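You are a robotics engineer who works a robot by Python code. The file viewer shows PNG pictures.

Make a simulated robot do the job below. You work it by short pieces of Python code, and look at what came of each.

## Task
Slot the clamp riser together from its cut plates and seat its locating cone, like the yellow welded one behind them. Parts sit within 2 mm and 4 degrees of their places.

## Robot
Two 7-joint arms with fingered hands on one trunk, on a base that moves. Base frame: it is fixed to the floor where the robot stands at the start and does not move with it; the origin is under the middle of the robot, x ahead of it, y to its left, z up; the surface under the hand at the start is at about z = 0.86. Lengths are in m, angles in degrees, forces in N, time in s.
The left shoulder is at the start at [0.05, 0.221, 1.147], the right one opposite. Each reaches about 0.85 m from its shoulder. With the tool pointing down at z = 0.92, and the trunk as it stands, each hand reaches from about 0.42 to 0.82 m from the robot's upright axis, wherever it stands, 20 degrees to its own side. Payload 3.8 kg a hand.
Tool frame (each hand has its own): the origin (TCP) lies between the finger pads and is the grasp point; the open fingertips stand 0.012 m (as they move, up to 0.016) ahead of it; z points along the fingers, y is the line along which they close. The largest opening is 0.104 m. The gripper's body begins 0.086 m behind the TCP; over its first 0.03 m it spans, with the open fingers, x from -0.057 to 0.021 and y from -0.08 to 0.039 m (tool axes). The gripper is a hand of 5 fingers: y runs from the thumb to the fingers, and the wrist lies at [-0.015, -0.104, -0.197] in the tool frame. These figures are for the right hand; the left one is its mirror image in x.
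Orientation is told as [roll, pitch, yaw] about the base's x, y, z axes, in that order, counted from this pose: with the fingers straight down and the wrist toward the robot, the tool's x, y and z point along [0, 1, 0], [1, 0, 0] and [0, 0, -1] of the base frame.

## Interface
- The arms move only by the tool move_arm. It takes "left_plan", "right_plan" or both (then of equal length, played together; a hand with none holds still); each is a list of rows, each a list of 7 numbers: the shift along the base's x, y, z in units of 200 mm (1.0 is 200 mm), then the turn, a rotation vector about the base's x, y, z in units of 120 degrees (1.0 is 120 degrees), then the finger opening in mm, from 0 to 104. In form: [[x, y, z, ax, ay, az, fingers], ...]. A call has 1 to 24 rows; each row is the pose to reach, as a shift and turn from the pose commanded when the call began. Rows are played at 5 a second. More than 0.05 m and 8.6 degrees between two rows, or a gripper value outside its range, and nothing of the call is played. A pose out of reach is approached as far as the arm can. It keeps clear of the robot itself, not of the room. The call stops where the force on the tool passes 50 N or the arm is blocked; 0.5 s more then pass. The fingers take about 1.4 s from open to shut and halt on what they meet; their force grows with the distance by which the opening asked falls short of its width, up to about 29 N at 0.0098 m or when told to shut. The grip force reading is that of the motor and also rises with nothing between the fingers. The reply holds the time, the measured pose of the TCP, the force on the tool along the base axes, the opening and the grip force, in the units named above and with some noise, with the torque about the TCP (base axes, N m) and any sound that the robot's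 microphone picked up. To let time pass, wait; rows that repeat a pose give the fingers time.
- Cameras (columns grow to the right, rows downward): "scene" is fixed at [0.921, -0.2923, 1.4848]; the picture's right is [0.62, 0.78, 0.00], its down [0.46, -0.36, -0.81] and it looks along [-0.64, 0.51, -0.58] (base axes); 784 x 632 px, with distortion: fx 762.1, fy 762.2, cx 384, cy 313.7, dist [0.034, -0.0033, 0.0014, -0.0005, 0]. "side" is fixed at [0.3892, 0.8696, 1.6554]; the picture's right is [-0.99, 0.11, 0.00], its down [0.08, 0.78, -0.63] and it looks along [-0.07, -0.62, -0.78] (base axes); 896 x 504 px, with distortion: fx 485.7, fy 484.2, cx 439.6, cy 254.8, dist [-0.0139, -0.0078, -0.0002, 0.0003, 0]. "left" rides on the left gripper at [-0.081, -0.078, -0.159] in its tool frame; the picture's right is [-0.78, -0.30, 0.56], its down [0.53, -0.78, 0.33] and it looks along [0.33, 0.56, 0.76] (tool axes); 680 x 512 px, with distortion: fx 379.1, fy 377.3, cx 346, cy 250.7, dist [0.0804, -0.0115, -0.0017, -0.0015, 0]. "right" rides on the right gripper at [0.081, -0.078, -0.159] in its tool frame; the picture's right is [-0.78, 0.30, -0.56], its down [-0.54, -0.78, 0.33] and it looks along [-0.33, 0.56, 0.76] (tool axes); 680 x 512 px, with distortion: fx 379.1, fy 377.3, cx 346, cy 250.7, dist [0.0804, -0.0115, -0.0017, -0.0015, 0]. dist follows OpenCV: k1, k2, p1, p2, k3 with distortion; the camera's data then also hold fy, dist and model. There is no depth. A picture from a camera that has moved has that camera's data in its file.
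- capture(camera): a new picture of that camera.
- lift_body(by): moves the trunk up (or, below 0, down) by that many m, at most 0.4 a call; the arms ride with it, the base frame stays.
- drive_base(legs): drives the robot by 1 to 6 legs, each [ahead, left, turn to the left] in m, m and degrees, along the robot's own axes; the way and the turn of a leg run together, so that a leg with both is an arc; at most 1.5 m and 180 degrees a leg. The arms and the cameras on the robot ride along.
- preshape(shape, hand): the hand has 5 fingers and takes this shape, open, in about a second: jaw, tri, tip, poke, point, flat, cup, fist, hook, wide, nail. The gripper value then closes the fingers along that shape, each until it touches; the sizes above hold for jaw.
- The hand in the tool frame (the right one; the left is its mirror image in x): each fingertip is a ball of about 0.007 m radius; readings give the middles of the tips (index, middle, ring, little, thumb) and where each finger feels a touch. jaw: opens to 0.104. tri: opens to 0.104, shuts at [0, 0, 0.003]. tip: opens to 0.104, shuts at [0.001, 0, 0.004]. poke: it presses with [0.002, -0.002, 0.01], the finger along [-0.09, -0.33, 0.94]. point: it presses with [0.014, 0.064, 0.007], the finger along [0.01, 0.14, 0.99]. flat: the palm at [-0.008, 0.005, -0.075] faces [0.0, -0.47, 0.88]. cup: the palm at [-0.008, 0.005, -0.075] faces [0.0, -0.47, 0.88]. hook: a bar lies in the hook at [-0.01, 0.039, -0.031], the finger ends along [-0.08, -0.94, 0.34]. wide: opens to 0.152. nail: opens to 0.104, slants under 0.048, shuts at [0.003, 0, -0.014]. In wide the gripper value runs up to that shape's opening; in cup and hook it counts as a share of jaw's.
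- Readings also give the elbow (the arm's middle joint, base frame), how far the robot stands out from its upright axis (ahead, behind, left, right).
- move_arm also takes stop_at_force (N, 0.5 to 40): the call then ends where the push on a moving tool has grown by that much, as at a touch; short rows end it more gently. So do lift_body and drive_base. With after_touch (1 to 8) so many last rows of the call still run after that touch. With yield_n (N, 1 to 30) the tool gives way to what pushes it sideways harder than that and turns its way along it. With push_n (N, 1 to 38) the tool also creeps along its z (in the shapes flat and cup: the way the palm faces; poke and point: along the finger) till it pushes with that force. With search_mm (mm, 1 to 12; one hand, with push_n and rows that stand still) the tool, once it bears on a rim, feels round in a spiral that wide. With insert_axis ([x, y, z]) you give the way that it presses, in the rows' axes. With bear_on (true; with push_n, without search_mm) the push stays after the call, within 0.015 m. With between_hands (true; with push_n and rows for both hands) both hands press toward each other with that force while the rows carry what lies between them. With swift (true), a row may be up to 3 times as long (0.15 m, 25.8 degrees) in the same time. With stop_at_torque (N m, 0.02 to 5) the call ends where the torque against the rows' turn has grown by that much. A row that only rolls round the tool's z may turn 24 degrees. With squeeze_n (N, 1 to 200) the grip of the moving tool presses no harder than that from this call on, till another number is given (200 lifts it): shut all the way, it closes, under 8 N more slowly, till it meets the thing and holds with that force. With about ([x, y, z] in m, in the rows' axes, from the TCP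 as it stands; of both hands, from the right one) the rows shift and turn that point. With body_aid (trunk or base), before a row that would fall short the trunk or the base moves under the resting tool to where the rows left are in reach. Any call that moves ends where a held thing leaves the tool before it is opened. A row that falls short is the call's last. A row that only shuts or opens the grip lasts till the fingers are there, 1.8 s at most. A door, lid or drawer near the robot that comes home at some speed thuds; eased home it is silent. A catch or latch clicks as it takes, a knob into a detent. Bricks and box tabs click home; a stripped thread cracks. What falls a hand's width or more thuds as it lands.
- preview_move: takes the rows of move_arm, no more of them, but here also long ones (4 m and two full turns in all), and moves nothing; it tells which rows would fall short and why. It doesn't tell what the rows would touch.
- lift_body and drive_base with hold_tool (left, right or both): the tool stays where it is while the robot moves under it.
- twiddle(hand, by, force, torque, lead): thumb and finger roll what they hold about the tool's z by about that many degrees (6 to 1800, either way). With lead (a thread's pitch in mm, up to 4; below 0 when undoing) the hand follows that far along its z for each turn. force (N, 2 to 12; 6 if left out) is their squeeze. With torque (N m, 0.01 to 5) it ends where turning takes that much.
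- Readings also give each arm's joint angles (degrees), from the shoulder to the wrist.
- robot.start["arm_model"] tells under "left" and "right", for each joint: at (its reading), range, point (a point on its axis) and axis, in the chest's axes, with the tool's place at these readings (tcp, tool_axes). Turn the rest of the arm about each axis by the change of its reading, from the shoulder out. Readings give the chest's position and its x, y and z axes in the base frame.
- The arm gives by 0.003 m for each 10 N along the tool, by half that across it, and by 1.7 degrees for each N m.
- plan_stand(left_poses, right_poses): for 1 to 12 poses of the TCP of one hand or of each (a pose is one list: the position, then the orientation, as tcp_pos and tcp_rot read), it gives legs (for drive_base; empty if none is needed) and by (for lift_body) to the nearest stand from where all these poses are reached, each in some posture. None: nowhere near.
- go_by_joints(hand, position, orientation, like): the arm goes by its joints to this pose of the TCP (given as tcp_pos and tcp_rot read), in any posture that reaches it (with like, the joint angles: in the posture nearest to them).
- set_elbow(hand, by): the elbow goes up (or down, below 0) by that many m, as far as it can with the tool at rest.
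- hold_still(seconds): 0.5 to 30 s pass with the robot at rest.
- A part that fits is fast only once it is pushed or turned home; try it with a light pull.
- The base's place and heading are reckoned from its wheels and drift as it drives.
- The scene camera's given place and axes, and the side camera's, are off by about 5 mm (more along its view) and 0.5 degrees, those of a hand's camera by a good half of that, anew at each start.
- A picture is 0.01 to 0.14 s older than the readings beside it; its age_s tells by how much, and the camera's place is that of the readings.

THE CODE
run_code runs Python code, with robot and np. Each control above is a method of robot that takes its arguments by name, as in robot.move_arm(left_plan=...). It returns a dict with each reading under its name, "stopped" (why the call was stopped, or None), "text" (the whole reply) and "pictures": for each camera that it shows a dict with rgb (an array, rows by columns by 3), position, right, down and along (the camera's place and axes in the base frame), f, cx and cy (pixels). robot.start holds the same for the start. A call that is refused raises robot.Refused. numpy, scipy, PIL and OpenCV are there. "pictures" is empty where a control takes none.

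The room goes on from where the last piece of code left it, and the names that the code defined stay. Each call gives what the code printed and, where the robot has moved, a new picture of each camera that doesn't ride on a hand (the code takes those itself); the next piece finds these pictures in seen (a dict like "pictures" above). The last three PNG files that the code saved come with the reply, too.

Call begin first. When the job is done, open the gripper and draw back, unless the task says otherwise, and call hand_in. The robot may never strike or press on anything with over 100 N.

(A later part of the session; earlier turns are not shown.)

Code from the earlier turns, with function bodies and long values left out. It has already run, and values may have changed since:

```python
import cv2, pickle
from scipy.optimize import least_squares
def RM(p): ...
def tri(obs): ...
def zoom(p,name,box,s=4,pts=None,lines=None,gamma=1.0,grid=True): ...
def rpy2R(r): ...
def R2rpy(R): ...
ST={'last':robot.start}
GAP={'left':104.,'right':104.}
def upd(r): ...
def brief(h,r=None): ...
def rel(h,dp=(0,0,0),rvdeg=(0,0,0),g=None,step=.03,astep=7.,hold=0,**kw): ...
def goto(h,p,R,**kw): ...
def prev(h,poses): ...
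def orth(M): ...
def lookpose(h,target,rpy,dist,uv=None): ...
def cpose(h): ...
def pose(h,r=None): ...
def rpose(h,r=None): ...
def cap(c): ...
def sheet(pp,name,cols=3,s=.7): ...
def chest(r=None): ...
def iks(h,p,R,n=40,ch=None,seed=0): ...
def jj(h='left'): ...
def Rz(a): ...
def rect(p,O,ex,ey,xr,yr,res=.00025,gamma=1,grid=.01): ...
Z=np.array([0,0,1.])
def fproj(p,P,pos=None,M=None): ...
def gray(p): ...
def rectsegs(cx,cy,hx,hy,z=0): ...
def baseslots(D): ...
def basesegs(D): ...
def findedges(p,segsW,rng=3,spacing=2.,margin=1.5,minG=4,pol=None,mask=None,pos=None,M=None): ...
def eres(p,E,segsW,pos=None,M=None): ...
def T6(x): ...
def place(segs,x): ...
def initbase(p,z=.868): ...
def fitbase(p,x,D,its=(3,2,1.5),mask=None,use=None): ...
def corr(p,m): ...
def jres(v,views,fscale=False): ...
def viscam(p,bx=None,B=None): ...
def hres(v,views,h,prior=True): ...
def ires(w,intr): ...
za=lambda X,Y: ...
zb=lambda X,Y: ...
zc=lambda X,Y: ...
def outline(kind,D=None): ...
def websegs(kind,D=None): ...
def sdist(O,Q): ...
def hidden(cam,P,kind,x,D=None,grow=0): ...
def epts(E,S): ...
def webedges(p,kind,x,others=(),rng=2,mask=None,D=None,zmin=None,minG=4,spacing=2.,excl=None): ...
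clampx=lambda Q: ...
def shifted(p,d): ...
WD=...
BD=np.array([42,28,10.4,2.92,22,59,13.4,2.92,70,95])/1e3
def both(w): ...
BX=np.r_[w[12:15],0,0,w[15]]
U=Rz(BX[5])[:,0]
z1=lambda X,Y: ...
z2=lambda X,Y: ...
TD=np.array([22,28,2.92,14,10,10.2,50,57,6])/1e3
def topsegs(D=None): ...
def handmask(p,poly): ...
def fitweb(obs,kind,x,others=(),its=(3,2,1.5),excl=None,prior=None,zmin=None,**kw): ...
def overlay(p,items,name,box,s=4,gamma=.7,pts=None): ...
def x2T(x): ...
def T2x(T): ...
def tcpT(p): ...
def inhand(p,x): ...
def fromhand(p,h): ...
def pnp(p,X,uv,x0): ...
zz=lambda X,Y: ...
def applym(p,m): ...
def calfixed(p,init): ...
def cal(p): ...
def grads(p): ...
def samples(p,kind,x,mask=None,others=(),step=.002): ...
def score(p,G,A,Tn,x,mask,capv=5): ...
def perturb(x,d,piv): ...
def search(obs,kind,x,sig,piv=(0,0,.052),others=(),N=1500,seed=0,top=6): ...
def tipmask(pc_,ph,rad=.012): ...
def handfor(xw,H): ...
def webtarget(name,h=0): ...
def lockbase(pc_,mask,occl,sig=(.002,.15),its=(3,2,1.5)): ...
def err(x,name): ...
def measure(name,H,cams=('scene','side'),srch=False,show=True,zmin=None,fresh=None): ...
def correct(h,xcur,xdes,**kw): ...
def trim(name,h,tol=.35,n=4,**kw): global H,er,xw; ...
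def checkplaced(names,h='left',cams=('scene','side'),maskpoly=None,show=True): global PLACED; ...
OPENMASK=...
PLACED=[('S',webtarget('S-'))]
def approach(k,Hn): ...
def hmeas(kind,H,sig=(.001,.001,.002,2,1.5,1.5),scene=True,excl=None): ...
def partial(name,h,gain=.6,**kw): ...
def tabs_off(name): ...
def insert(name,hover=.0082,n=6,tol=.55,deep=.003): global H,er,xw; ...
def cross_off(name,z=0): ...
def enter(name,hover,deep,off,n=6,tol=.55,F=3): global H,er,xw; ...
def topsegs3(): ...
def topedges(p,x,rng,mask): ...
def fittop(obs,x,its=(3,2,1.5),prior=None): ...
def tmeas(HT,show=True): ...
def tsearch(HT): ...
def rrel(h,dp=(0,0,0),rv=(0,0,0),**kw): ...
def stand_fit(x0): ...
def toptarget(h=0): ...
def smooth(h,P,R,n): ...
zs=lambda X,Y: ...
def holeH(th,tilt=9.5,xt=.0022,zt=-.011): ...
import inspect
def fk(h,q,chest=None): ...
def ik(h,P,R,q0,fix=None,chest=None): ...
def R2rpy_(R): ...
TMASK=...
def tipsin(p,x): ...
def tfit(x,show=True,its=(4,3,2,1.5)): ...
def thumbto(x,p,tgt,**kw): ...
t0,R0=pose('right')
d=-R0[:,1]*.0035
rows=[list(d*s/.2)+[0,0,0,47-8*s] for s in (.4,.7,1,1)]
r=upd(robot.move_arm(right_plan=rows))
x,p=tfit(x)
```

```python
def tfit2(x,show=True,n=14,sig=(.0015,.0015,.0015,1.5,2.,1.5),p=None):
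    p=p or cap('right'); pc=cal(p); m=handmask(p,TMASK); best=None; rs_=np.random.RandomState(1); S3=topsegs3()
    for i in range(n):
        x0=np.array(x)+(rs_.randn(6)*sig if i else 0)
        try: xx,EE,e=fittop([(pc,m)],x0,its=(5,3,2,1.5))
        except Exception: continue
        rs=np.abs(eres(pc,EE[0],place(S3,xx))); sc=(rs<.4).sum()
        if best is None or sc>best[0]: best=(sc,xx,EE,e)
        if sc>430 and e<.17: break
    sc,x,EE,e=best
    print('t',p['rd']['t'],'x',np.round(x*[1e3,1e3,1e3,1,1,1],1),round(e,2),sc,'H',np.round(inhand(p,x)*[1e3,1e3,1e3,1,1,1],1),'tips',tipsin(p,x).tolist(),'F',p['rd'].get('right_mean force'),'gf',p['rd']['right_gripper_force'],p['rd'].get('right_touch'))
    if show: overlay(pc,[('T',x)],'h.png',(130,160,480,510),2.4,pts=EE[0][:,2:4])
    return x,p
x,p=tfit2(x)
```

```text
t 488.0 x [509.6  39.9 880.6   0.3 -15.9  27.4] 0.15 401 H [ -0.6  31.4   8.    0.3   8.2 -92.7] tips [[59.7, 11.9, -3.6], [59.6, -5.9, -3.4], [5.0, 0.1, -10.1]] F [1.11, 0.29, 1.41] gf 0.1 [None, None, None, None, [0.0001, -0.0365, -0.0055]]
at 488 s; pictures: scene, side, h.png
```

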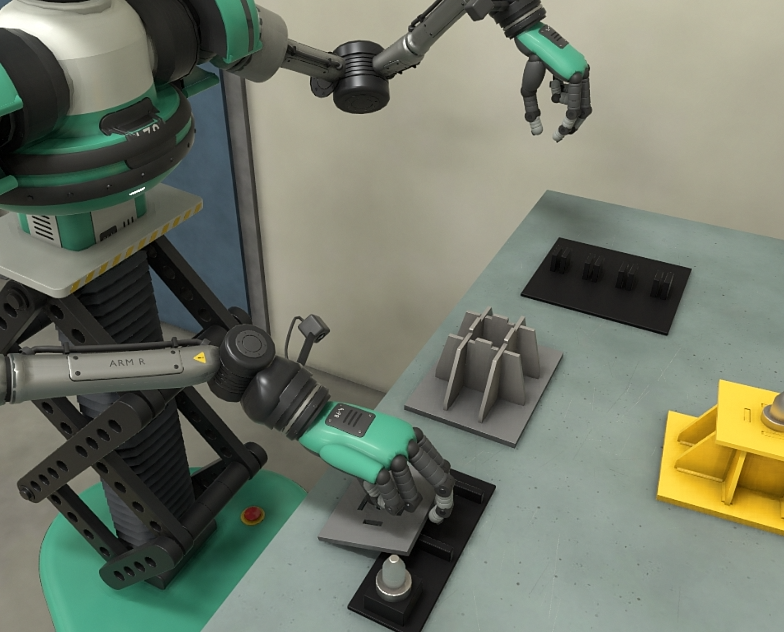

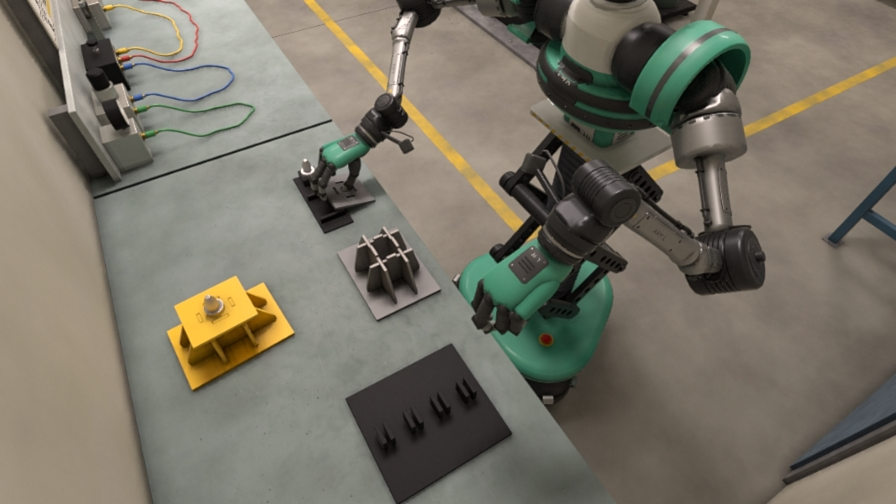

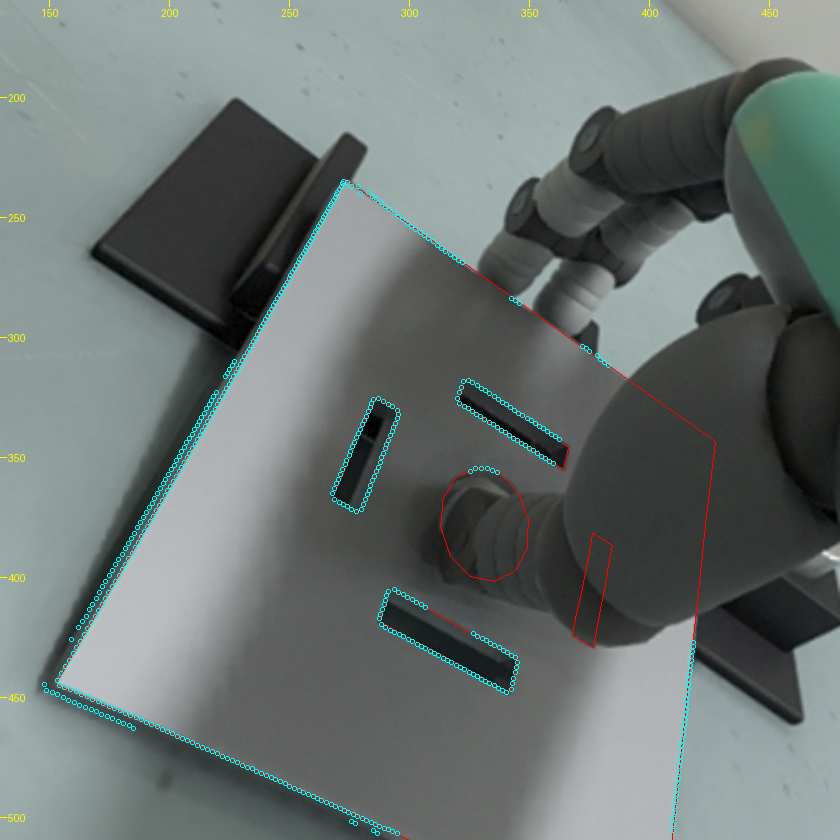

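```python
r=rel('right',g=0,hold=3,squeeze_n=200); brief('right'); x,p=tfit2(x)
```

```text
right t 490.4 pos [0.5357, 0.0555, 0.8853] rot [-1.0, -24.4, 30.4] F [0.7, -0.2, -0.4] T [0.1, -0.12, 0.02] gap 0.0281 gf 29.3 stop None
t 490.9 x [506.   36.  887.2   1.5 -10.1  27.5] 0.11 418 H [ -0.8  32.   15.1   1.6  14.3 -92.5] tips [[55.3, 12.1, -4.8], [55.7, -4.9, -4.5], [12.9, 1.8, -14.7]] F [0.23, -0.06, 0.2] gf 29.5 [[0.0097, 0.0164, 0.0018], [-0.0081, 0.0163, 0.0017], None, None, [0.0002, -0.023, -0.0054]]
at 491 s; pictures: scene, side, h.png
```

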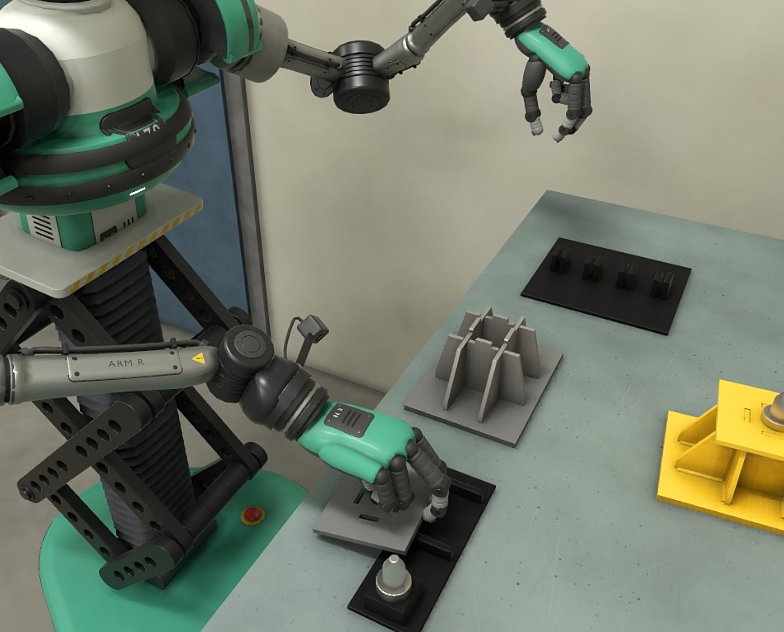

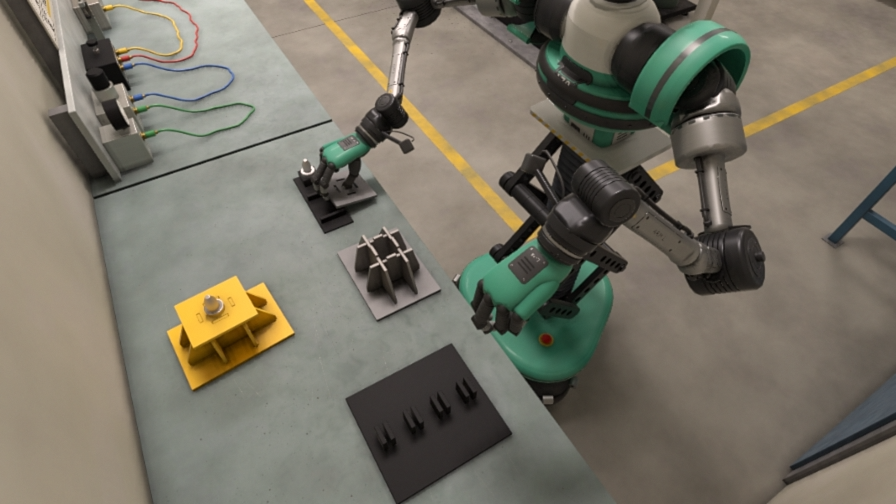

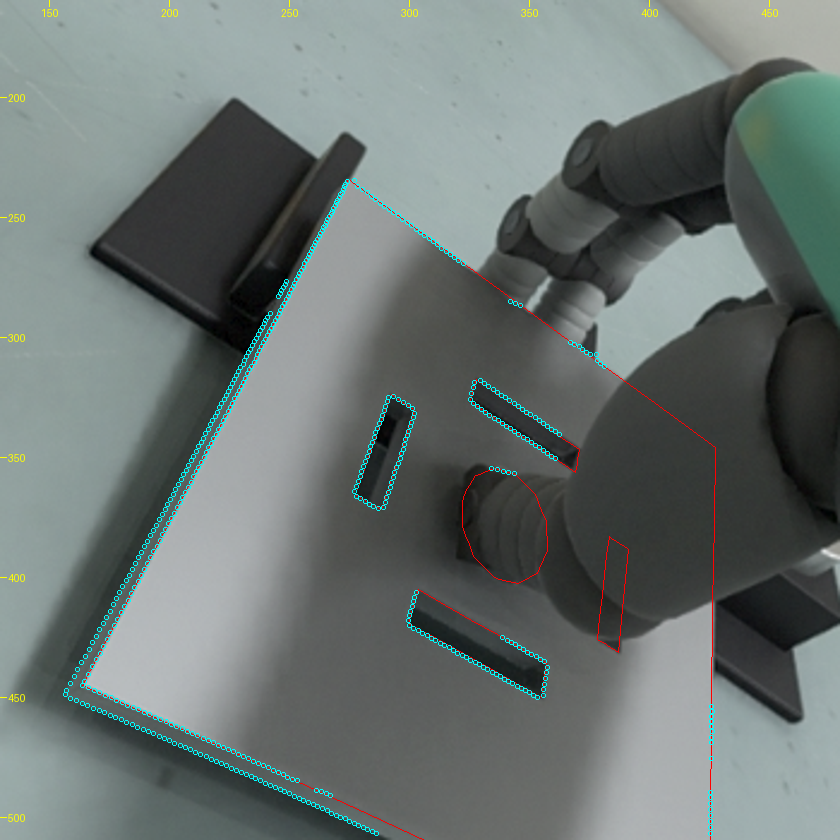

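```python
print(p['tips'])
r=rrel('right',[0,0,.006],step=.002); brief('right'); H=inhand(p,x)
p=cap('right'); x,p=tfit2(fromhand(p,H),p=p); print(p['rd']['text'])
ps=cap('scene'); overlay(cal(ps),[('T',x)],'s.png',(290,420,510,620),4)
```

```text
[[ 0.0092  0.0209  0.0029]
 [-0.0078  0.0205  0.0032]
 [-0.0253 -0.0031 -0.0664]
 [-0.0368 -0.0063 -0.0705]
 [ 0.001  -0.0231  0.0023]]
right t 492.0 pos [0.5366, 0.0549, 0.8931] rot [-1.1, -24.2, 30.3] F [-0.8, 0.0, -4.9] T [0.11, -0.17, 0.03] gap 0.0281 gf 28.7 stop None
t 492.5 x [504.7  35.7 894.7   1.4  -9.7  27.7] 0.12 428 H [ -0.8  32.   15.2   1.7  14.4 -92.4] tips [[55.3, 12.1, -4.8], [55.7, -4.9, -4.5], [12.9, 1.7, -14.8]] F [-0.05, -0.14, -4.54] gf 29.1 [[0.0089, 0.0172, 0.0017], [-0.008, 0.0168, 0.0018], None, None, [0.0005, -0.0229, -0.0062]]
t: 492.5
left_tcp_pos: [0.2615, 0.5266, 1.0796]
left_tcp_rot: [-0.1, 0.1, 24.0]
left_ft_force: [-0.2, 0.2, -0.7]
left_mean force: [-0.26, -0.15, 0.3]
left_ft_torque: [0.01, -0.02, -0.03]
left_finger_gap: 0.019
left_gripper_force: 0.0
left_shape: tri
left_fingertips: [[-0.0081, 0.015, 0.0034], [0.0086, 0.0151, 0.004], [0.0253, -0.0071, -0.0547], [0.0368, -0.0075, -0.0627], [-0.0003, -0.0159, 0.0031]]
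left_joint angles: [41.8, 52.3, -5.9, 107.3, 52.7, -95.6, 16.8]
left_elbow: [-0.0955, 0.4617, 1.0723]
right_tcp_pos: [0.5352, 0.0539, 0.8934]
right_tcp_rot: [-1.2, -24.1, 30.3]
right_ft_force: [-0.9, -0.5, -4.8]
right_mean force: [-0.05, -0.14, -4.54]
right_ft_torque: [0.09, -0.14, -0.02]
right_finger_gap: 0.0281
right_gripper_force: 29.1
right_shape: tri
right_fingertips: [[0.0092, 0.0209, 0.0029], [-0.0078, 0.0205, 0.0032], [-0.0253, -0.0031, -0.0664], [-0.0368, -0.0063, -0.0705], [0.001, -0.0231, 0.0023]]
right_touch: [[0.0089, 0.0172, 0.0017], [-0.008, 0.0168, 0.0018], -, -, [0.0005, -0.0229, -0.0062]]
right_joint angles: [71.2, 58.8, -91.2, 111.3, 5.4, -48.5, 83.7]
right_elbow: [0.3077, -0.3481, 1.1301]
trunk travel left (down, up): [-0.276, 0.181]
robot x, y, heading: [-0.0648, -0.0163, 24.3]
stands out: [0.616, 0.369, 0.526, 0.523]
chest position: [-0.066, -0.016, 1.2024]
chest axes: [[0.9062, 0.4136, -0.0883], [-0.4152, 0.9097, 0.0002], [0.0804, 0.0365, 0.9961]]
at 493 s; pictures: scene, side, h.png, s.png
```

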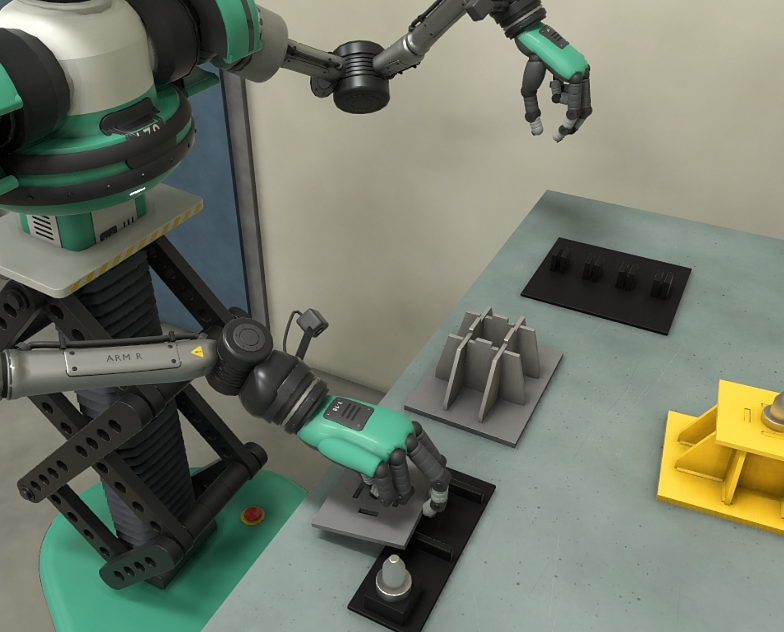

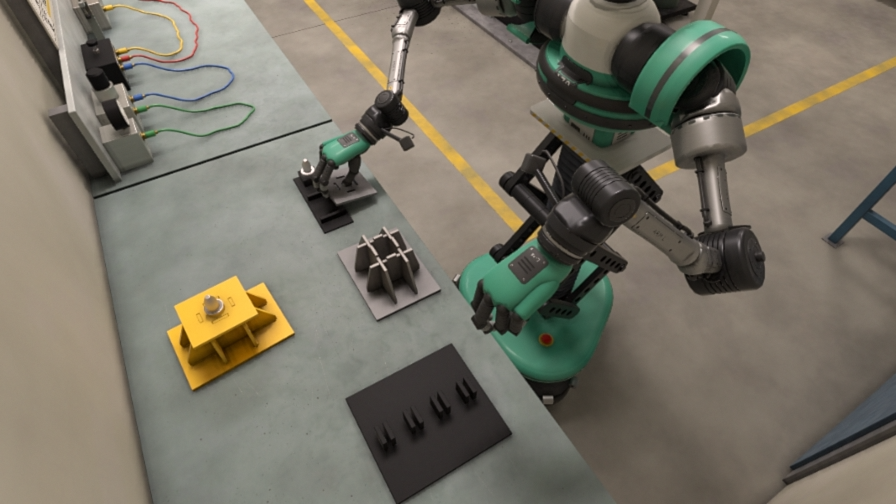

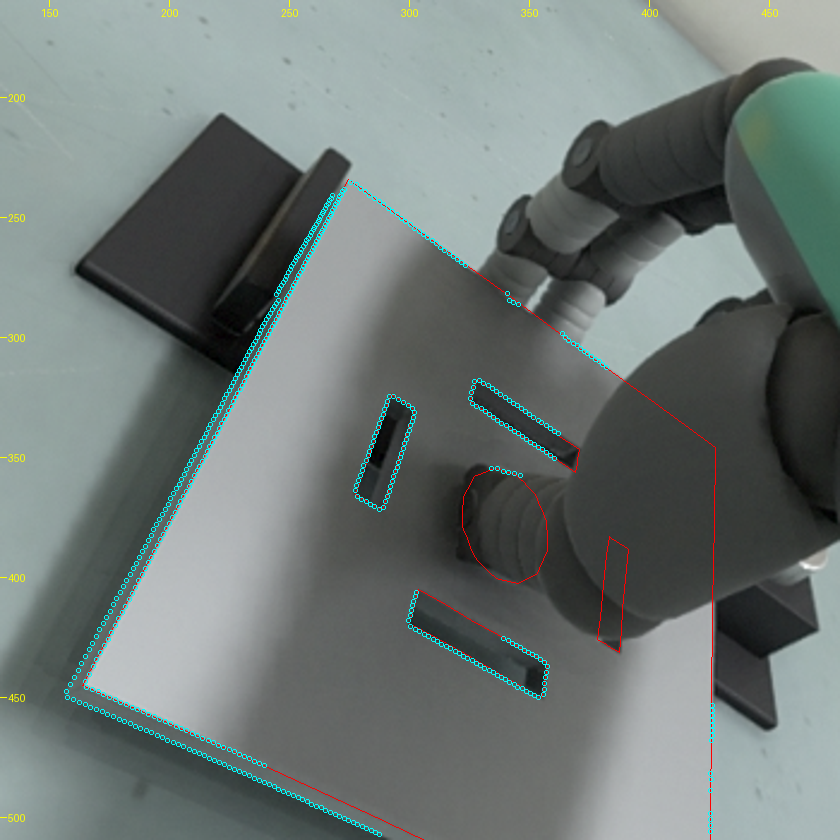

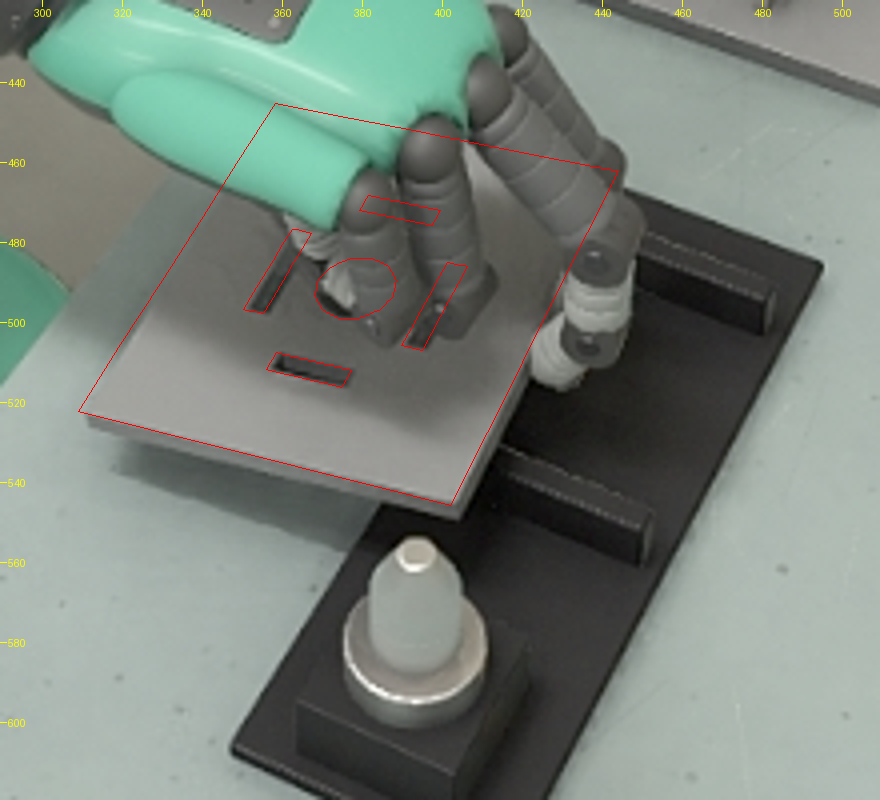

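```python
H=inhand(p,x); HL=np.array([-.0006,.0314,.008,1.0,8.2,-92.5])
def hfit(H,**kw):
    p=cap('right'); x,p=tfit2(fromhand(p,H),p=p,**kw); return x,p,inhand(p,x)
t0,R0=pose('right')
Ph,Rh=handfor(toptarget(.006+.04),HL)
rr=prev('right',[(t0+[0,0,.05],R0),(np.r_[t0[:2],Ph[2]],Rh),(Ph,Rh),(Ph-[0,0,.05],Rh)]); print(t0,Ph)
r=smooth('right',t0+[0,0,.05],R0,8); x,p,H=hfit(H)
```

```text
every row is in reach
right fingertips at the last pose, as now bent (base frame): [[0.467, 0.305, 0.936], [0.473, 0.289, 0.936], [0.451, 0.26, 1.001], [0.453, 0.248, 1.006], [0.43, 0.277, 0.931]]
[0.535  0.054  0.8938] [0.451  0.2868 0.9881]
right t 495.0 pos [0.5361, 0.0549, 0.9419] rot [-1.2, -24.1, 30.3] F [-0.2, -0.8, -6.6] T [0.09, -0.11, 0.01] gap 0.0281 gf 29.0 stop None
t 495.5 x [505.5  37.2 942.9   1.5  -9.7  27.6] 0.14 330 H [ -0.9  32.   15.2   1.8  14.4 -92.4] tips [[55.3, 12.2, -4.9], [55.7, -4.8, -4.6], [12.9, 1.8, -14.9]] F [-0.14, 0.18, -4.73] gf 29.0 [[0.0088, 0.0177, 0.0017], [-0.0079, 0.0161, 0.0017], None, None, [-0.0001, -0.0228, -0.0058]]
at 496 s; pictures: scene, side, h.png
```

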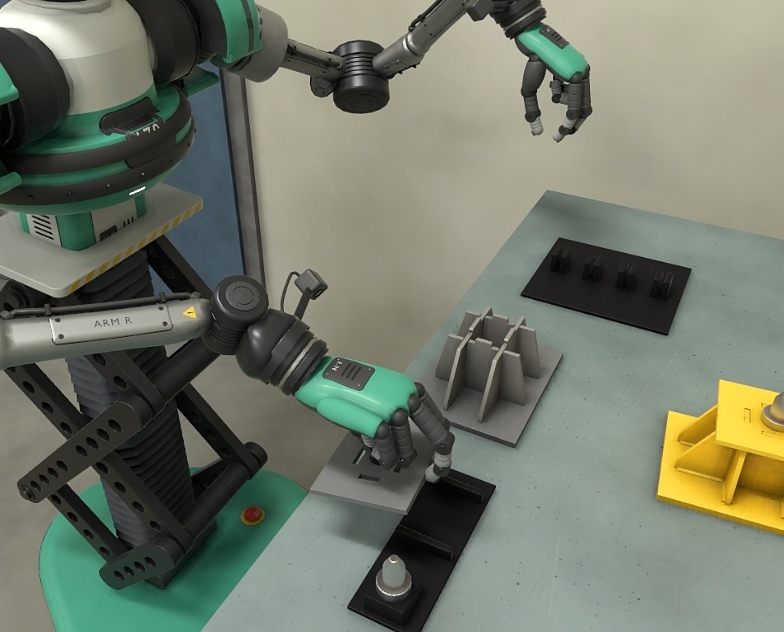

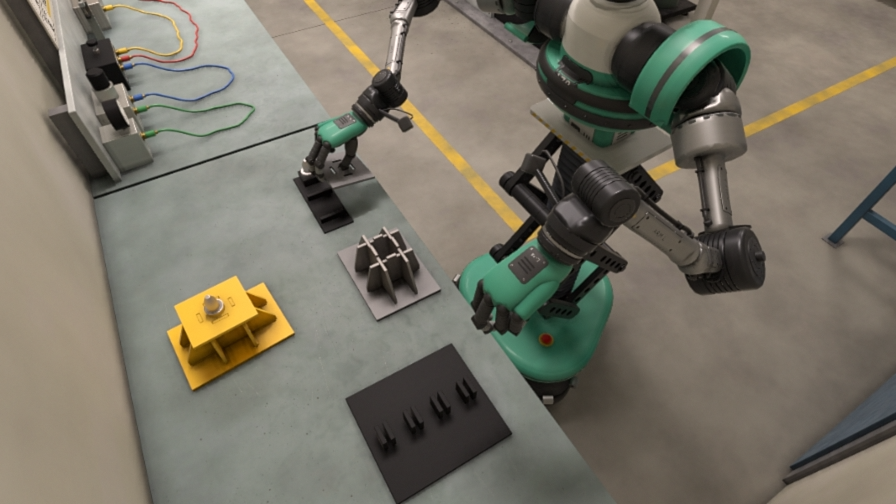

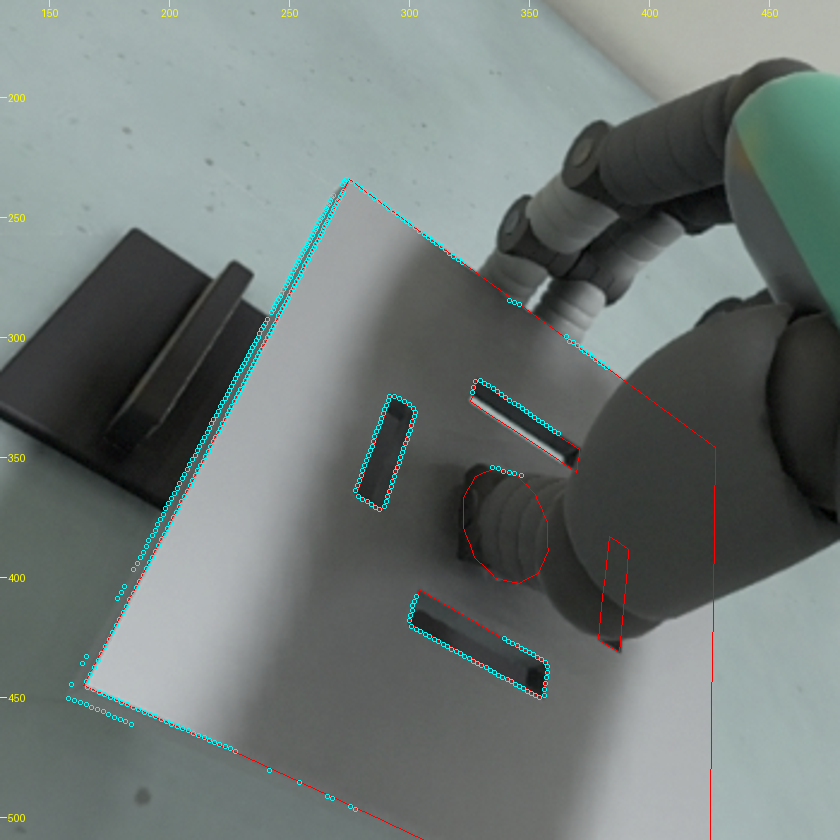

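```python
Ph,Rh=handfor(toptarget(.006+.042),H)
t0,R0=pose('right')
r=smooth('right',np.r_[t0[:2]+U[:2]*.01,Ph[2]],Rh,10); x,p,H=hfit(H,show=False)
if not r['stopped'] and abs(H[4]-14.4)<2:
    r=smooth('right',Ph,Rh,20); x,p,H=hfit(H)
```

```text
right t 497.9 pos [0.5453, 0.0579, 0.9861] rot [-2.2, -14.1, 27.0] F [-0.2, 0.3, -4.5] T [0.07, -0.12, 0.02] gap 0.0283 gf 28.8 stop None
t 498.4 x [513.8  42.1 992.4   0.3  -0.   24.3] 0.1 394 H [ -1.   31.8  15.    1.9  14.1 -92.3] tips [[55.0, 12.2, -5.0], [55.4, -4.8, -4.7], [12.6, 1.9, -14.8]] F [0.29, 0.17, -4.59] gf 28.6 [[0.01, 0.017, 0.0018], [-0.0082, 0.0152, 0.0022], None, None, [-0.0003, -0.0219, -0.0053]]
right t 502.7 pos [0.4538, 0.2869, 0.9888] rot [-2.6, -14.3, 27.2] F [0.3, -0.1, -4.9] T [0.1, -0.14, 0.01] gap 0.0286 gf 29.1 stop None
t 503.2 x [421.8 272.3 994.2   0.2  -0.   23.4] 0.13 412 H [ -1.2  31.8  16.    2.   14.5 -93.2] tips [[55.1, 13.1, -5.7], [55.0, -6.3, -4.9], [13.0, 1.7, -15.4]] F [-0.18, 0.22, -4.55] gf 29.1 [[0.009, 0.0171, 0.0016], [-0.0089, 0.0164, 0.0018], None, None, [-0.0001, -0.0214, -0.0068]]
at 503 s; pictures: scene, side, h.png
```

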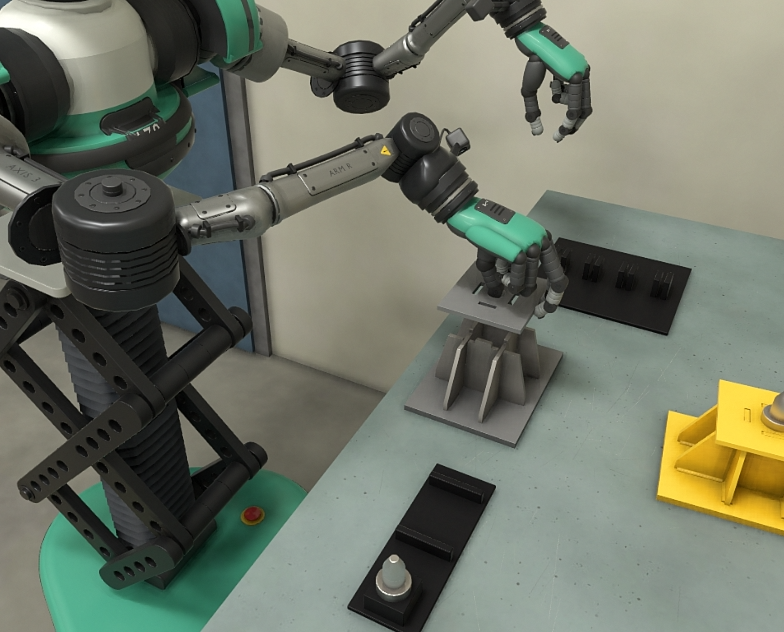

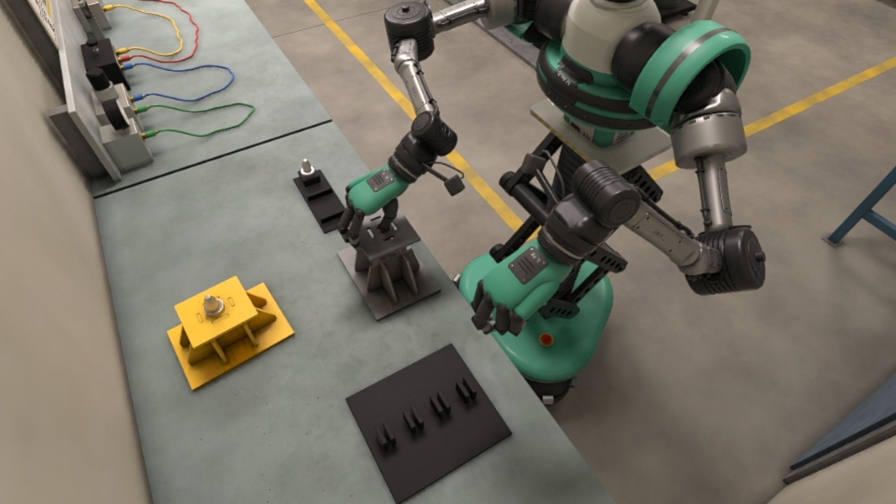

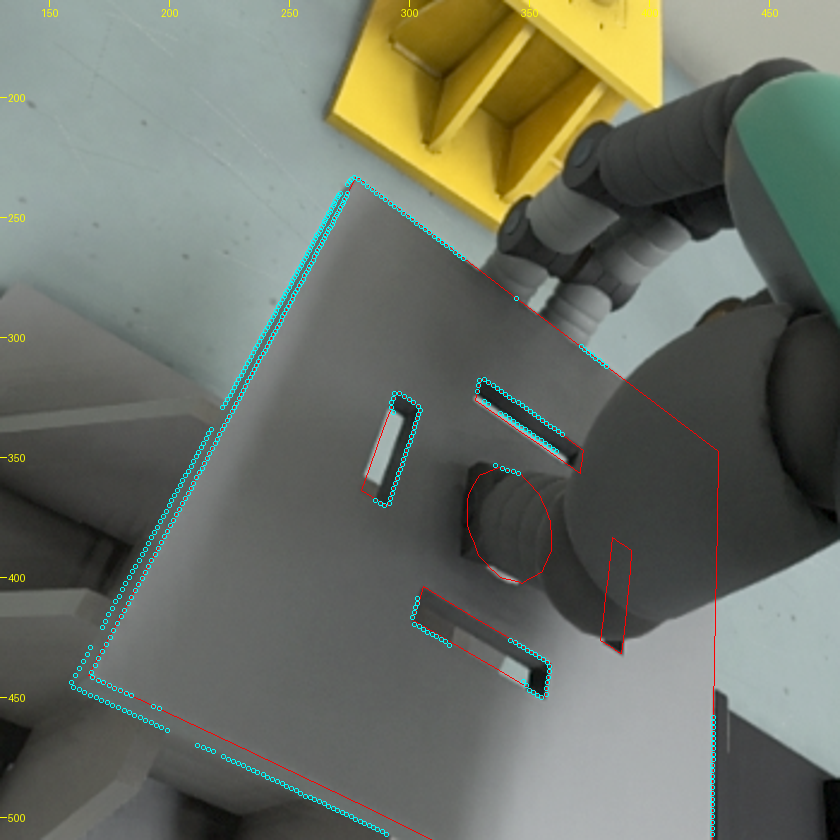

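```python
import types
import dis
mine=set('ps pd pr fn r P_ R_ fk ik Pp Rp nm P R ch q1 q e p0 R0 qq q6 T q2 s rr Pq Rq p pc x t0 d rows H HL Ph Rh'.split())
def gl(co):
    o={i.argval for i in dis.get_instructions(co) if i.opname=='LOAD_GLOBAL'}
    for c in co.co_consts:
        if isinstance(c,types.CodeType): o|=gl(c)
    return o
for k,v in list(globals().items()):
    if isinstance(v,types.FunctionType) and v.__globals__ is globals():
        u=gl(v.__code__)&mine
        if u: print(k,u)
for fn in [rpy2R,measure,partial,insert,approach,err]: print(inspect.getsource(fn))
```

```text
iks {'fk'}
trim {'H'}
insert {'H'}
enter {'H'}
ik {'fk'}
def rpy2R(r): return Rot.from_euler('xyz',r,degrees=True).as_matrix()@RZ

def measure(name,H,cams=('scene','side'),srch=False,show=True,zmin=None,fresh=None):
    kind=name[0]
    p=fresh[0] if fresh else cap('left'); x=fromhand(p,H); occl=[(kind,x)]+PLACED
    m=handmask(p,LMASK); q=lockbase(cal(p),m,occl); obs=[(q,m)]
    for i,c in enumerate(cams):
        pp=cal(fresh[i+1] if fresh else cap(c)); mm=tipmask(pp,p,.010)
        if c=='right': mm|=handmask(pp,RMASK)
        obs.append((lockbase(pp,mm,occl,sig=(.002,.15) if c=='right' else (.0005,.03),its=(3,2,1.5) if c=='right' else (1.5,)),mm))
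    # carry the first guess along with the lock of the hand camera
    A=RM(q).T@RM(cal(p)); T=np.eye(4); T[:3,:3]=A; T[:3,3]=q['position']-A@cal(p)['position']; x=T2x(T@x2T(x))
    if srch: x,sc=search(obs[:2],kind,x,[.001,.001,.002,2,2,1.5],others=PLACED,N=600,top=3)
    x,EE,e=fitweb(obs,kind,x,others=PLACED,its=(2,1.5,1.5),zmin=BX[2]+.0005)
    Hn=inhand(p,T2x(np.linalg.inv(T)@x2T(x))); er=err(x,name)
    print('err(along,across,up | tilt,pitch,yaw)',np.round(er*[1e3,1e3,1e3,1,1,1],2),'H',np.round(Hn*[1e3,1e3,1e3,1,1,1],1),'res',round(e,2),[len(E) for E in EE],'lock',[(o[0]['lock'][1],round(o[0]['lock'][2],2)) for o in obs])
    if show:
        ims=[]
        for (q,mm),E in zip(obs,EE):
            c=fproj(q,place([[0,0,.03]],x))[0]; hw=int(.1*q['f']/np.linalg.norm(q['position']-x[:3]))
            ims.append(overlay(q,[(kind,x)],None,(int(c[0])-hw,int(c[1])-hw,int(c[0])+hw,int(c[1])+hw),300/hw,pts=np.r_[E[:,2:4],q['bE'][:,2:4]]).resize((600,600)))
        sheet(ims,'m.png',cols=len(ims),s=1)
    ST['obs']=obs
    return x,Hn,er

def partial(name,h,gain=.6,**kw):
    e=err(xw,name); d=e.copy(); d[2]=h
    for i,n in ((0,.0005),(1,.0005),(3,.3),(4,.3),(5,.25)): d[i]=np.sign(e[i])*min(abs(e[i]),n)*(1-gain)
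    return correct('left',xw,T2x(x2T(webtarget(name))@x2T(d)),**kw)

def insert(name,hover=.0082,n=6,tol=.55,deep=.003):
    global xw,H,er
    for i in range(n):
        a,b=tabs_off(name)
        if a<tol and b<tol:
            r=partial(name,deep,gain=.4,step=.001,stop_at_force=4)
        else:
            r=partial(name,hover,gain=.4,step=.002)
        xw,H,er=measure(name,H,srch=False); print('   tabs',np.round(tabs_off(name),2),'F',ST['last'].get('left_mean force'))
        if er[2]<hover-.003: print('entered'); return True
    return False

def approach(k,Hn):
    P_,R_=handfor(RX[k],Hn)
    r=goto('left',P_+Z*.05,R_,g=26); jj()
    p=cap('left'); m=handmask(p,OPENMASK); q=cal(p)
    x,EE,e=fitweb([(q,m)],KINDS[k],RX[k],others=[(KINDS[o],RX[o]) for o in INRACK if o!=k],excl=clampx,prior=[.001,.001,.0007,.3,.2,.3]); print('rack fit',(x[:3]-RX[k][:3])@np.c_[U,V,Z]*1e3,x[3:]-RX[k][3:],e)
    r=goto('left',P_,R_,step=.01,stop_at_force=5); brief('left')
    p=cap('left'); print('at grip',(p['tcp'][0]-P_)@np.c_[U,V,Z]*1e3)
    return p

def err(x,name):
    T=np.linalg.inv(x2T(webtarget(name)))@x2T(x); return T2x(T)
at 503 s; pictures: none, as the robot has not moved
```

```python
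def hidtop(cam,P,x,grow=.003):
    t,R=T6(x); c=(cam-t)@R; Q=(P-t)@R; hid=np.zeros(len(P),bool)
    for z in(0,-.006):
        lam=(z-c[2])/(Q[:,2]-c[2]+1e-12); I=c+lam[:,None]*(Q-c)
        hid|=(lam>0)&(lam<1.02)&(np.abs(I[:,0])<TD[6]+grow)&(np.abs(I[:,1])<TD[7]+grow)
    return hid
def bodymask(pc_,ph,rad=.010):
    m=tipmask(pc_,ph,rad).astype(np.uint8); t,R=ph['tcp']; sx=1 if ph['cam']=='right' else -1
    for c,rd in [((-.015,0,-.085),.042),((-.015,-.03,-.115),.045),((-.015,-.065,-.155),.045),((-.015,-.104,-.197),.05),((-.03,.01,-.055),.026),((0,-.035,-.06),.024)]:
        P=t+R@(np.array(c)*[sx,1,1]); q=fproj(pc_,P)[0]; dz=(P-pc_['position'])@RM(pc_)[2]
        if dz>.02: cv2.circle(m,(int(q[0]),int(q[1])),int(rd*pc_['f']/dz),1,-1)
    return m>0
def terr(x): return T2x(np.linalg.inv(x2T(toptarget(0)))@x2T(x))
def tmeasure(x,cams=('right','scene','side'),show=True,srch=True,its=(3,2,1.5),hands=('right',)):
    pics={c:cap(c) for c in cams}; ph=[pics[h] if h in pics else cap(h) for h in hands]; obs=[]
    for c in cams:
        pc=cal(pics[c]); m=np.zeros(pc['rgb'].shape[:2],bool)
        if c=='right': m|=handmask(pc,TMASK)
        if c=='left': m|=handmask(pc,OPENMASK)
        for p in ph:
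            if p['cam']!=c: m|=bodymask(pc,p)
        obs.append((pc,m,(.0015,.15) if c in('left','right') else (.0005,.03)))
    if len(x)==2: x=fromhand(pics['right'],x[1])
    if srch and 'right' in pics: x,_=tfit2(x,show=False,p=pics['right'])
    SB=place(basesegs(BD),BX); SW=[place(websegs(k),xx) for k,xx in PLACED]; S3=topsegs3(); z=np.r_[x,np.zeros(6*len(obs))]
    for rng in its:
        D=[]
        for i,(pc,m,sg) in enumerate(obs):
            q=applym(pc,z[6+6*i:12+6*i]); d=[]
            E=findedges(q,SB,rng=rng,pol=[1]*32+[0]*4,mask=m,minG=6)
            if len(E):
                P=epts(E,SB); ok=(E[:,0]>=32)&~hidtop(q['position'],P,z[:6])
                for k2,x2 in PLACED: ok&=~hidden(q['position'],P,k2,x2,grow=.003)
                d.append((E[ok],SB))
            for j,(k,xx) in enumerate(PLACED):
                E=webedges(q,k,xx,[o for jj_,o in enumerate(PLACED) if jj_!=j],rng=rng,mask=m,zmin=BX[2]+.002,minG=6)
                if len(E): d.append((E[~hidtop(q['position'],epts(E,SW[j]),z[:6])],SW[j]))
            D.append(([a for a in d if len(a[0])],topedges(q,z[:6],rng,m)))
        def f(z):
            o=[]; ST_=place(S3,z[:6])
            for i,((pc,m,sg),(d,Et)) in enumerate(zip(obs,D)):
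                mm=z[6+6*i:12+6*i]; q=applym(pc,mm)
                o+=[eres(q,E,S) for E,S in d]
                if len(Et): o.append(eres(q,Et,ST_))
                o+=[mm[:3]/sg[0]*.5,mm[3:]/sg[1]*.5]
            return np.concatenate(o)
        s=least_squares(f,z,loss='soft_l1',f_scale=.25,x_scale=([.001]*3+[.5]*3)+([.001]*3+[.1]*3)*len(obs),max_nfev=25); z=s.x
    x=z[:6]; e=terr(x)
    print('ERR(u,v,h|roll,pitch,yaw)',np.round(e*[1e3,1e3,1e3,1,1,1],2),'res',round(np.median(np.abs(s.fun)),2),[(sum(len(a[0]) for a in d),len(Et)) for d,Et in D])
    if show:
        ims=[]
        for i,((pc,m,sg),(d,Et)) in enumerate(zip(obs,D)):
            q=applym(pc,z[6+6*i:12+6*i]); c=fproj(q,x[:3]-Z*.035)[0]; hw=int(.11*q['f']/np.linalg.norm(q['position']-x[:3]))
            ims.append(zoom(q,None,(int(c[0])-hw,int(c[1])-hw,int(c[0])+hw,int(c[1])+hw),300/hw,pts=np.concatenate([a[0][:,2:4] for a in d]+[Et[:,2:4]]),gamma=.7).resize((600,600)))
        sheet(ims,'m.png',cols=len(ims),s=1)
    ST['tz']=z; ST['tpics']=pics; ST['tq']=[applym(o[0],z[6+6*i:12+6*i]) for i,o in enumerate(obs)]
    Hn=None
    if 'right' in pics:
        i=cams.index('right'); q=ST['tq'][i]; pc=obs[i][0]; A=RM(q).T@RM(pc); Tm=np.eye(4); Tm[:3,:3]=A; Tm[:3,3]=q['position']-A@pc['position']
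        Hn=inhand(pics['right'],T2x(np.linalg.inv(Tm)@x2T(x)))
    return x,Hn,e
import time; t_=time.time()
xw,H,er=tmeasure((0,H)); print(time.time()-t_, np.round(ST['tz'][6:].reshape(-1,6)*[1e3,1e3,1e3,1,1,1],2))
```

```text
t 503.7 x [422.3 271.6 994.3  -0.5   0.1  24.2] 0.12 389 H [ -1.9  31.7  16.    1.5  14.6 -92.3] tips [[55.2, 13.1, -5.5], [54.8, -6.2, -5.0], [12.4, 1.3, -15.3]] F [-0.02, -0.27, -4.38] gf 29.0 [[0.009, 0.0176, 0.0021], [-0.0107, 0.0158, 0.0022], None, None, [-0.0004, -0.0219, -0.008]]
ERR(u,v,h|roll,pitch,yaw) [ 0.31 -0.33 50.35 -0.9   0.02 -0.09] res 0.12 [(354, 432), (358, 132), (166, 60)]
14.966883659362793 [[-0.05 -1.05 -0.41 -0.02  0.34 -0.29]
 [ 0.03 -0.07  0.23  0.01  0.01  0.2 ]
 [-0.2   0.01  0.05  0.01 -0.01 -0.01]]
at 504 s; pictures: scene, side, m.png
```

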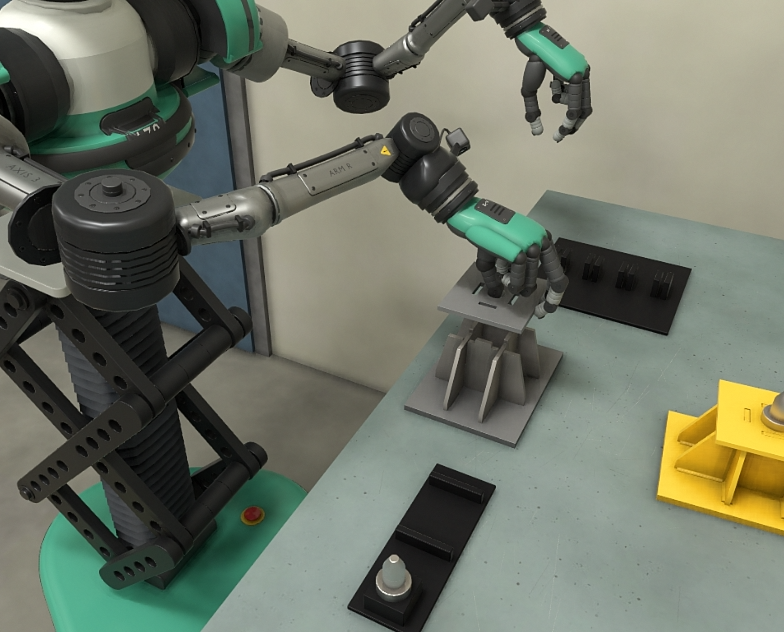

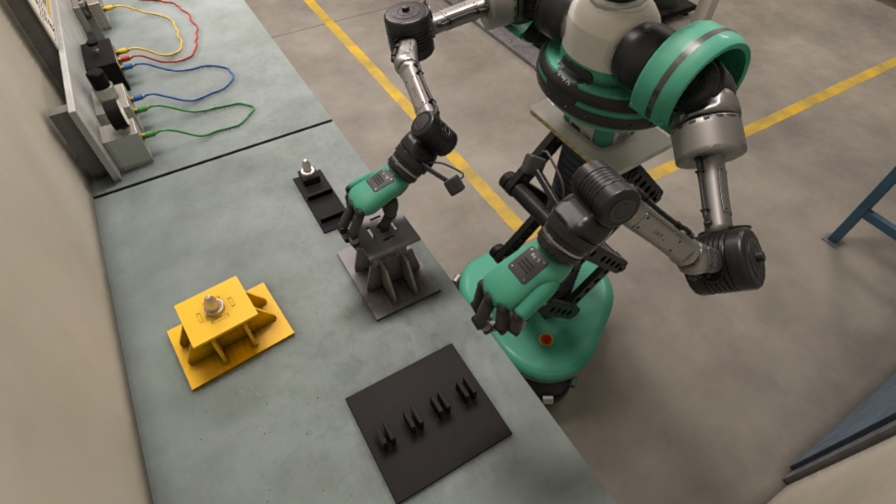

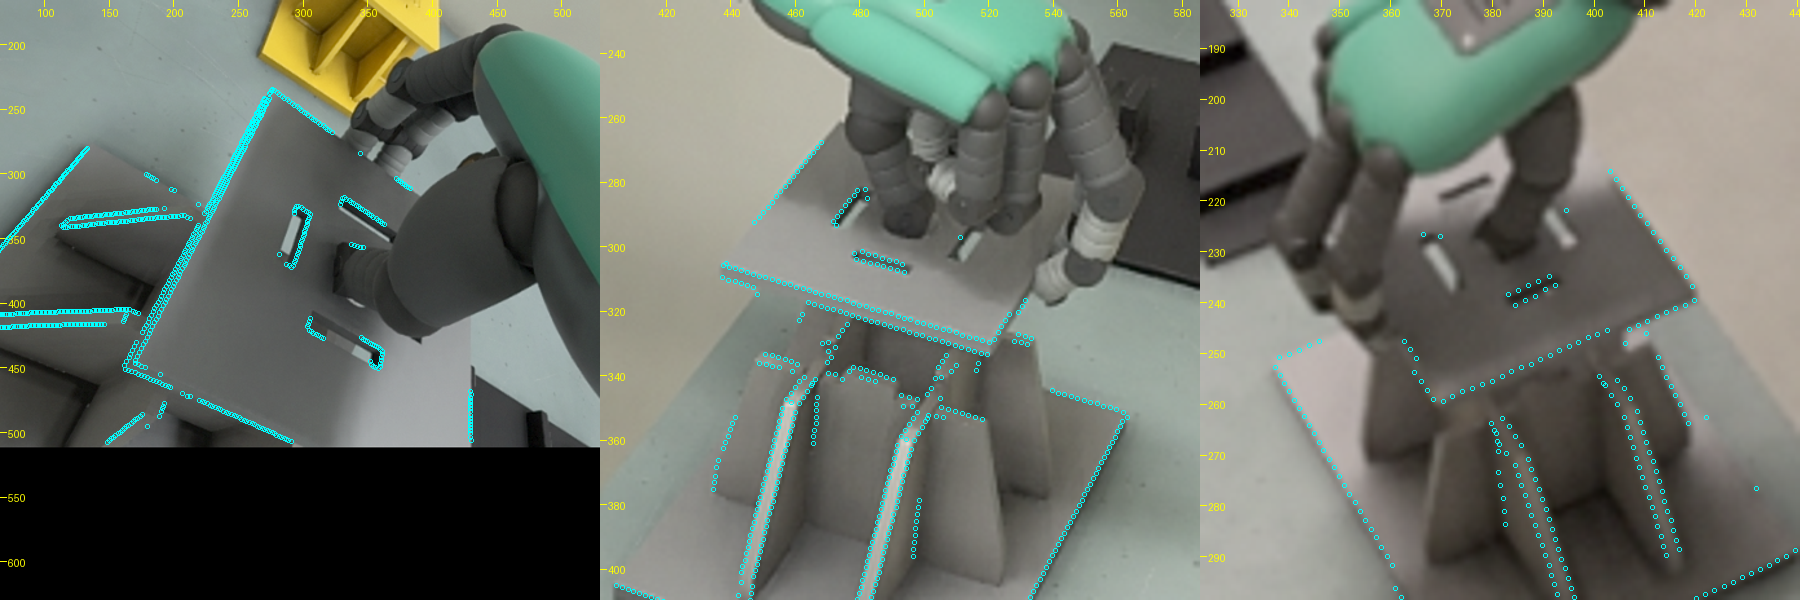

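```python
print(WD)
def ttgt(u=0,v=0,h=0,ro=0,pi=0,ya=0): return T2x(x2T(toptarget(0))@x2T(np.array([u*1e-3,v*1e-3,h*1e-3,ro,pi,ya])))
r=correct('right',xw,ttgt(-3,0,26,0,3,0),step=.005,stop_at_force=3); brief('right')
xw,H,er=tmeasure((0,H),show=False)
if not r['stopped']:
    r=correct('right',xw,ttgt(-3,0,9.5,0,3,0),step=.002,stop_at_force=2.5); brief('right')
    xw,H,er=tmeasure((0,H))
```

```text
{'L': array([0.07  , 0.05  , 0.082 , 0.0115, 0.046 , 0.072 , 0.007 , 0.0135, 0.006 , 0.028 , 0.0029, 0.0354, 0.005 ]), 'S': array([0.07  , 0.044 , 0.058 , 0.0115, 0.032 , 0.052 , 0.007 , 0.0096, 0.006 , 0.022 , 0.0029, 0.0345, 0.005 ])}
right t 505.4 pos [0.4502, 0.2873, 0.9615] rot [-1.4, -11.8, 27.2] F [-0.8, 0.1, -5.0] T [0.07, -0.14, 0.01] gap 0.0286 gf 28.8 stop None
t 505.9 x [420.9 271.  970.6   0.3   2.7  24.6] 0.14 397 H [ -2.   31.6  16.    1.3  14.6 -92.3] tips [[55.1, 13.2, -5.5], [54.8, -6.2, -5.0], [12.6, 1.1, -15.6]] F [-0.27, -0.23, -5.1] gf 29.1 [[0.0093, 0.0168, 0.0023], [-0.0099, 0.0158, 0.003], None, None, [-0.0014, -0.0219, -0.0059]]
ERR(u,v,h|roll,pitch,yaw) [-1.6  -0.26 25.13 -0.04  2.65  0.28] res 0.12 [(354, 476), (304, 145), (150, 66)]
right t 508.0 pos [0.4483, 0.285, 0.9453] rot [-1.3, -11.0, 26.6] F [-0.1, -1.3, -5.5] T [0.02, -0.16, 0.01] gap 0.0286 gf 28.8 stop None
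t 508.6 x [418.6 268.9 955.2   0.3   3.6  24. ] 0.15 417 H [ -2.   31.6  16.1   1.3  14.6 -92.2] tips [[55.2, 13.2, -5.5], [54.8, -6.2, -5.1], [12.7, 1.1, -15.7]] F [-0.26, -0.25, -4.85] gf 29.3 [[0.0082, 0.0177, 0.0022], [-0.0095, 0.0152, 0.0024], None, None, [-0.0013, -0.0212, -0.0069]]
ERR(u,v,h|roll,pitch,yaw) [-4.08 -0.63 10.51 -0.1   3.36 -0.26] res 0.12 [(345, 494), (254, 149), (147, 70)]
at 509 s; pictures: scene, side, m.png
```

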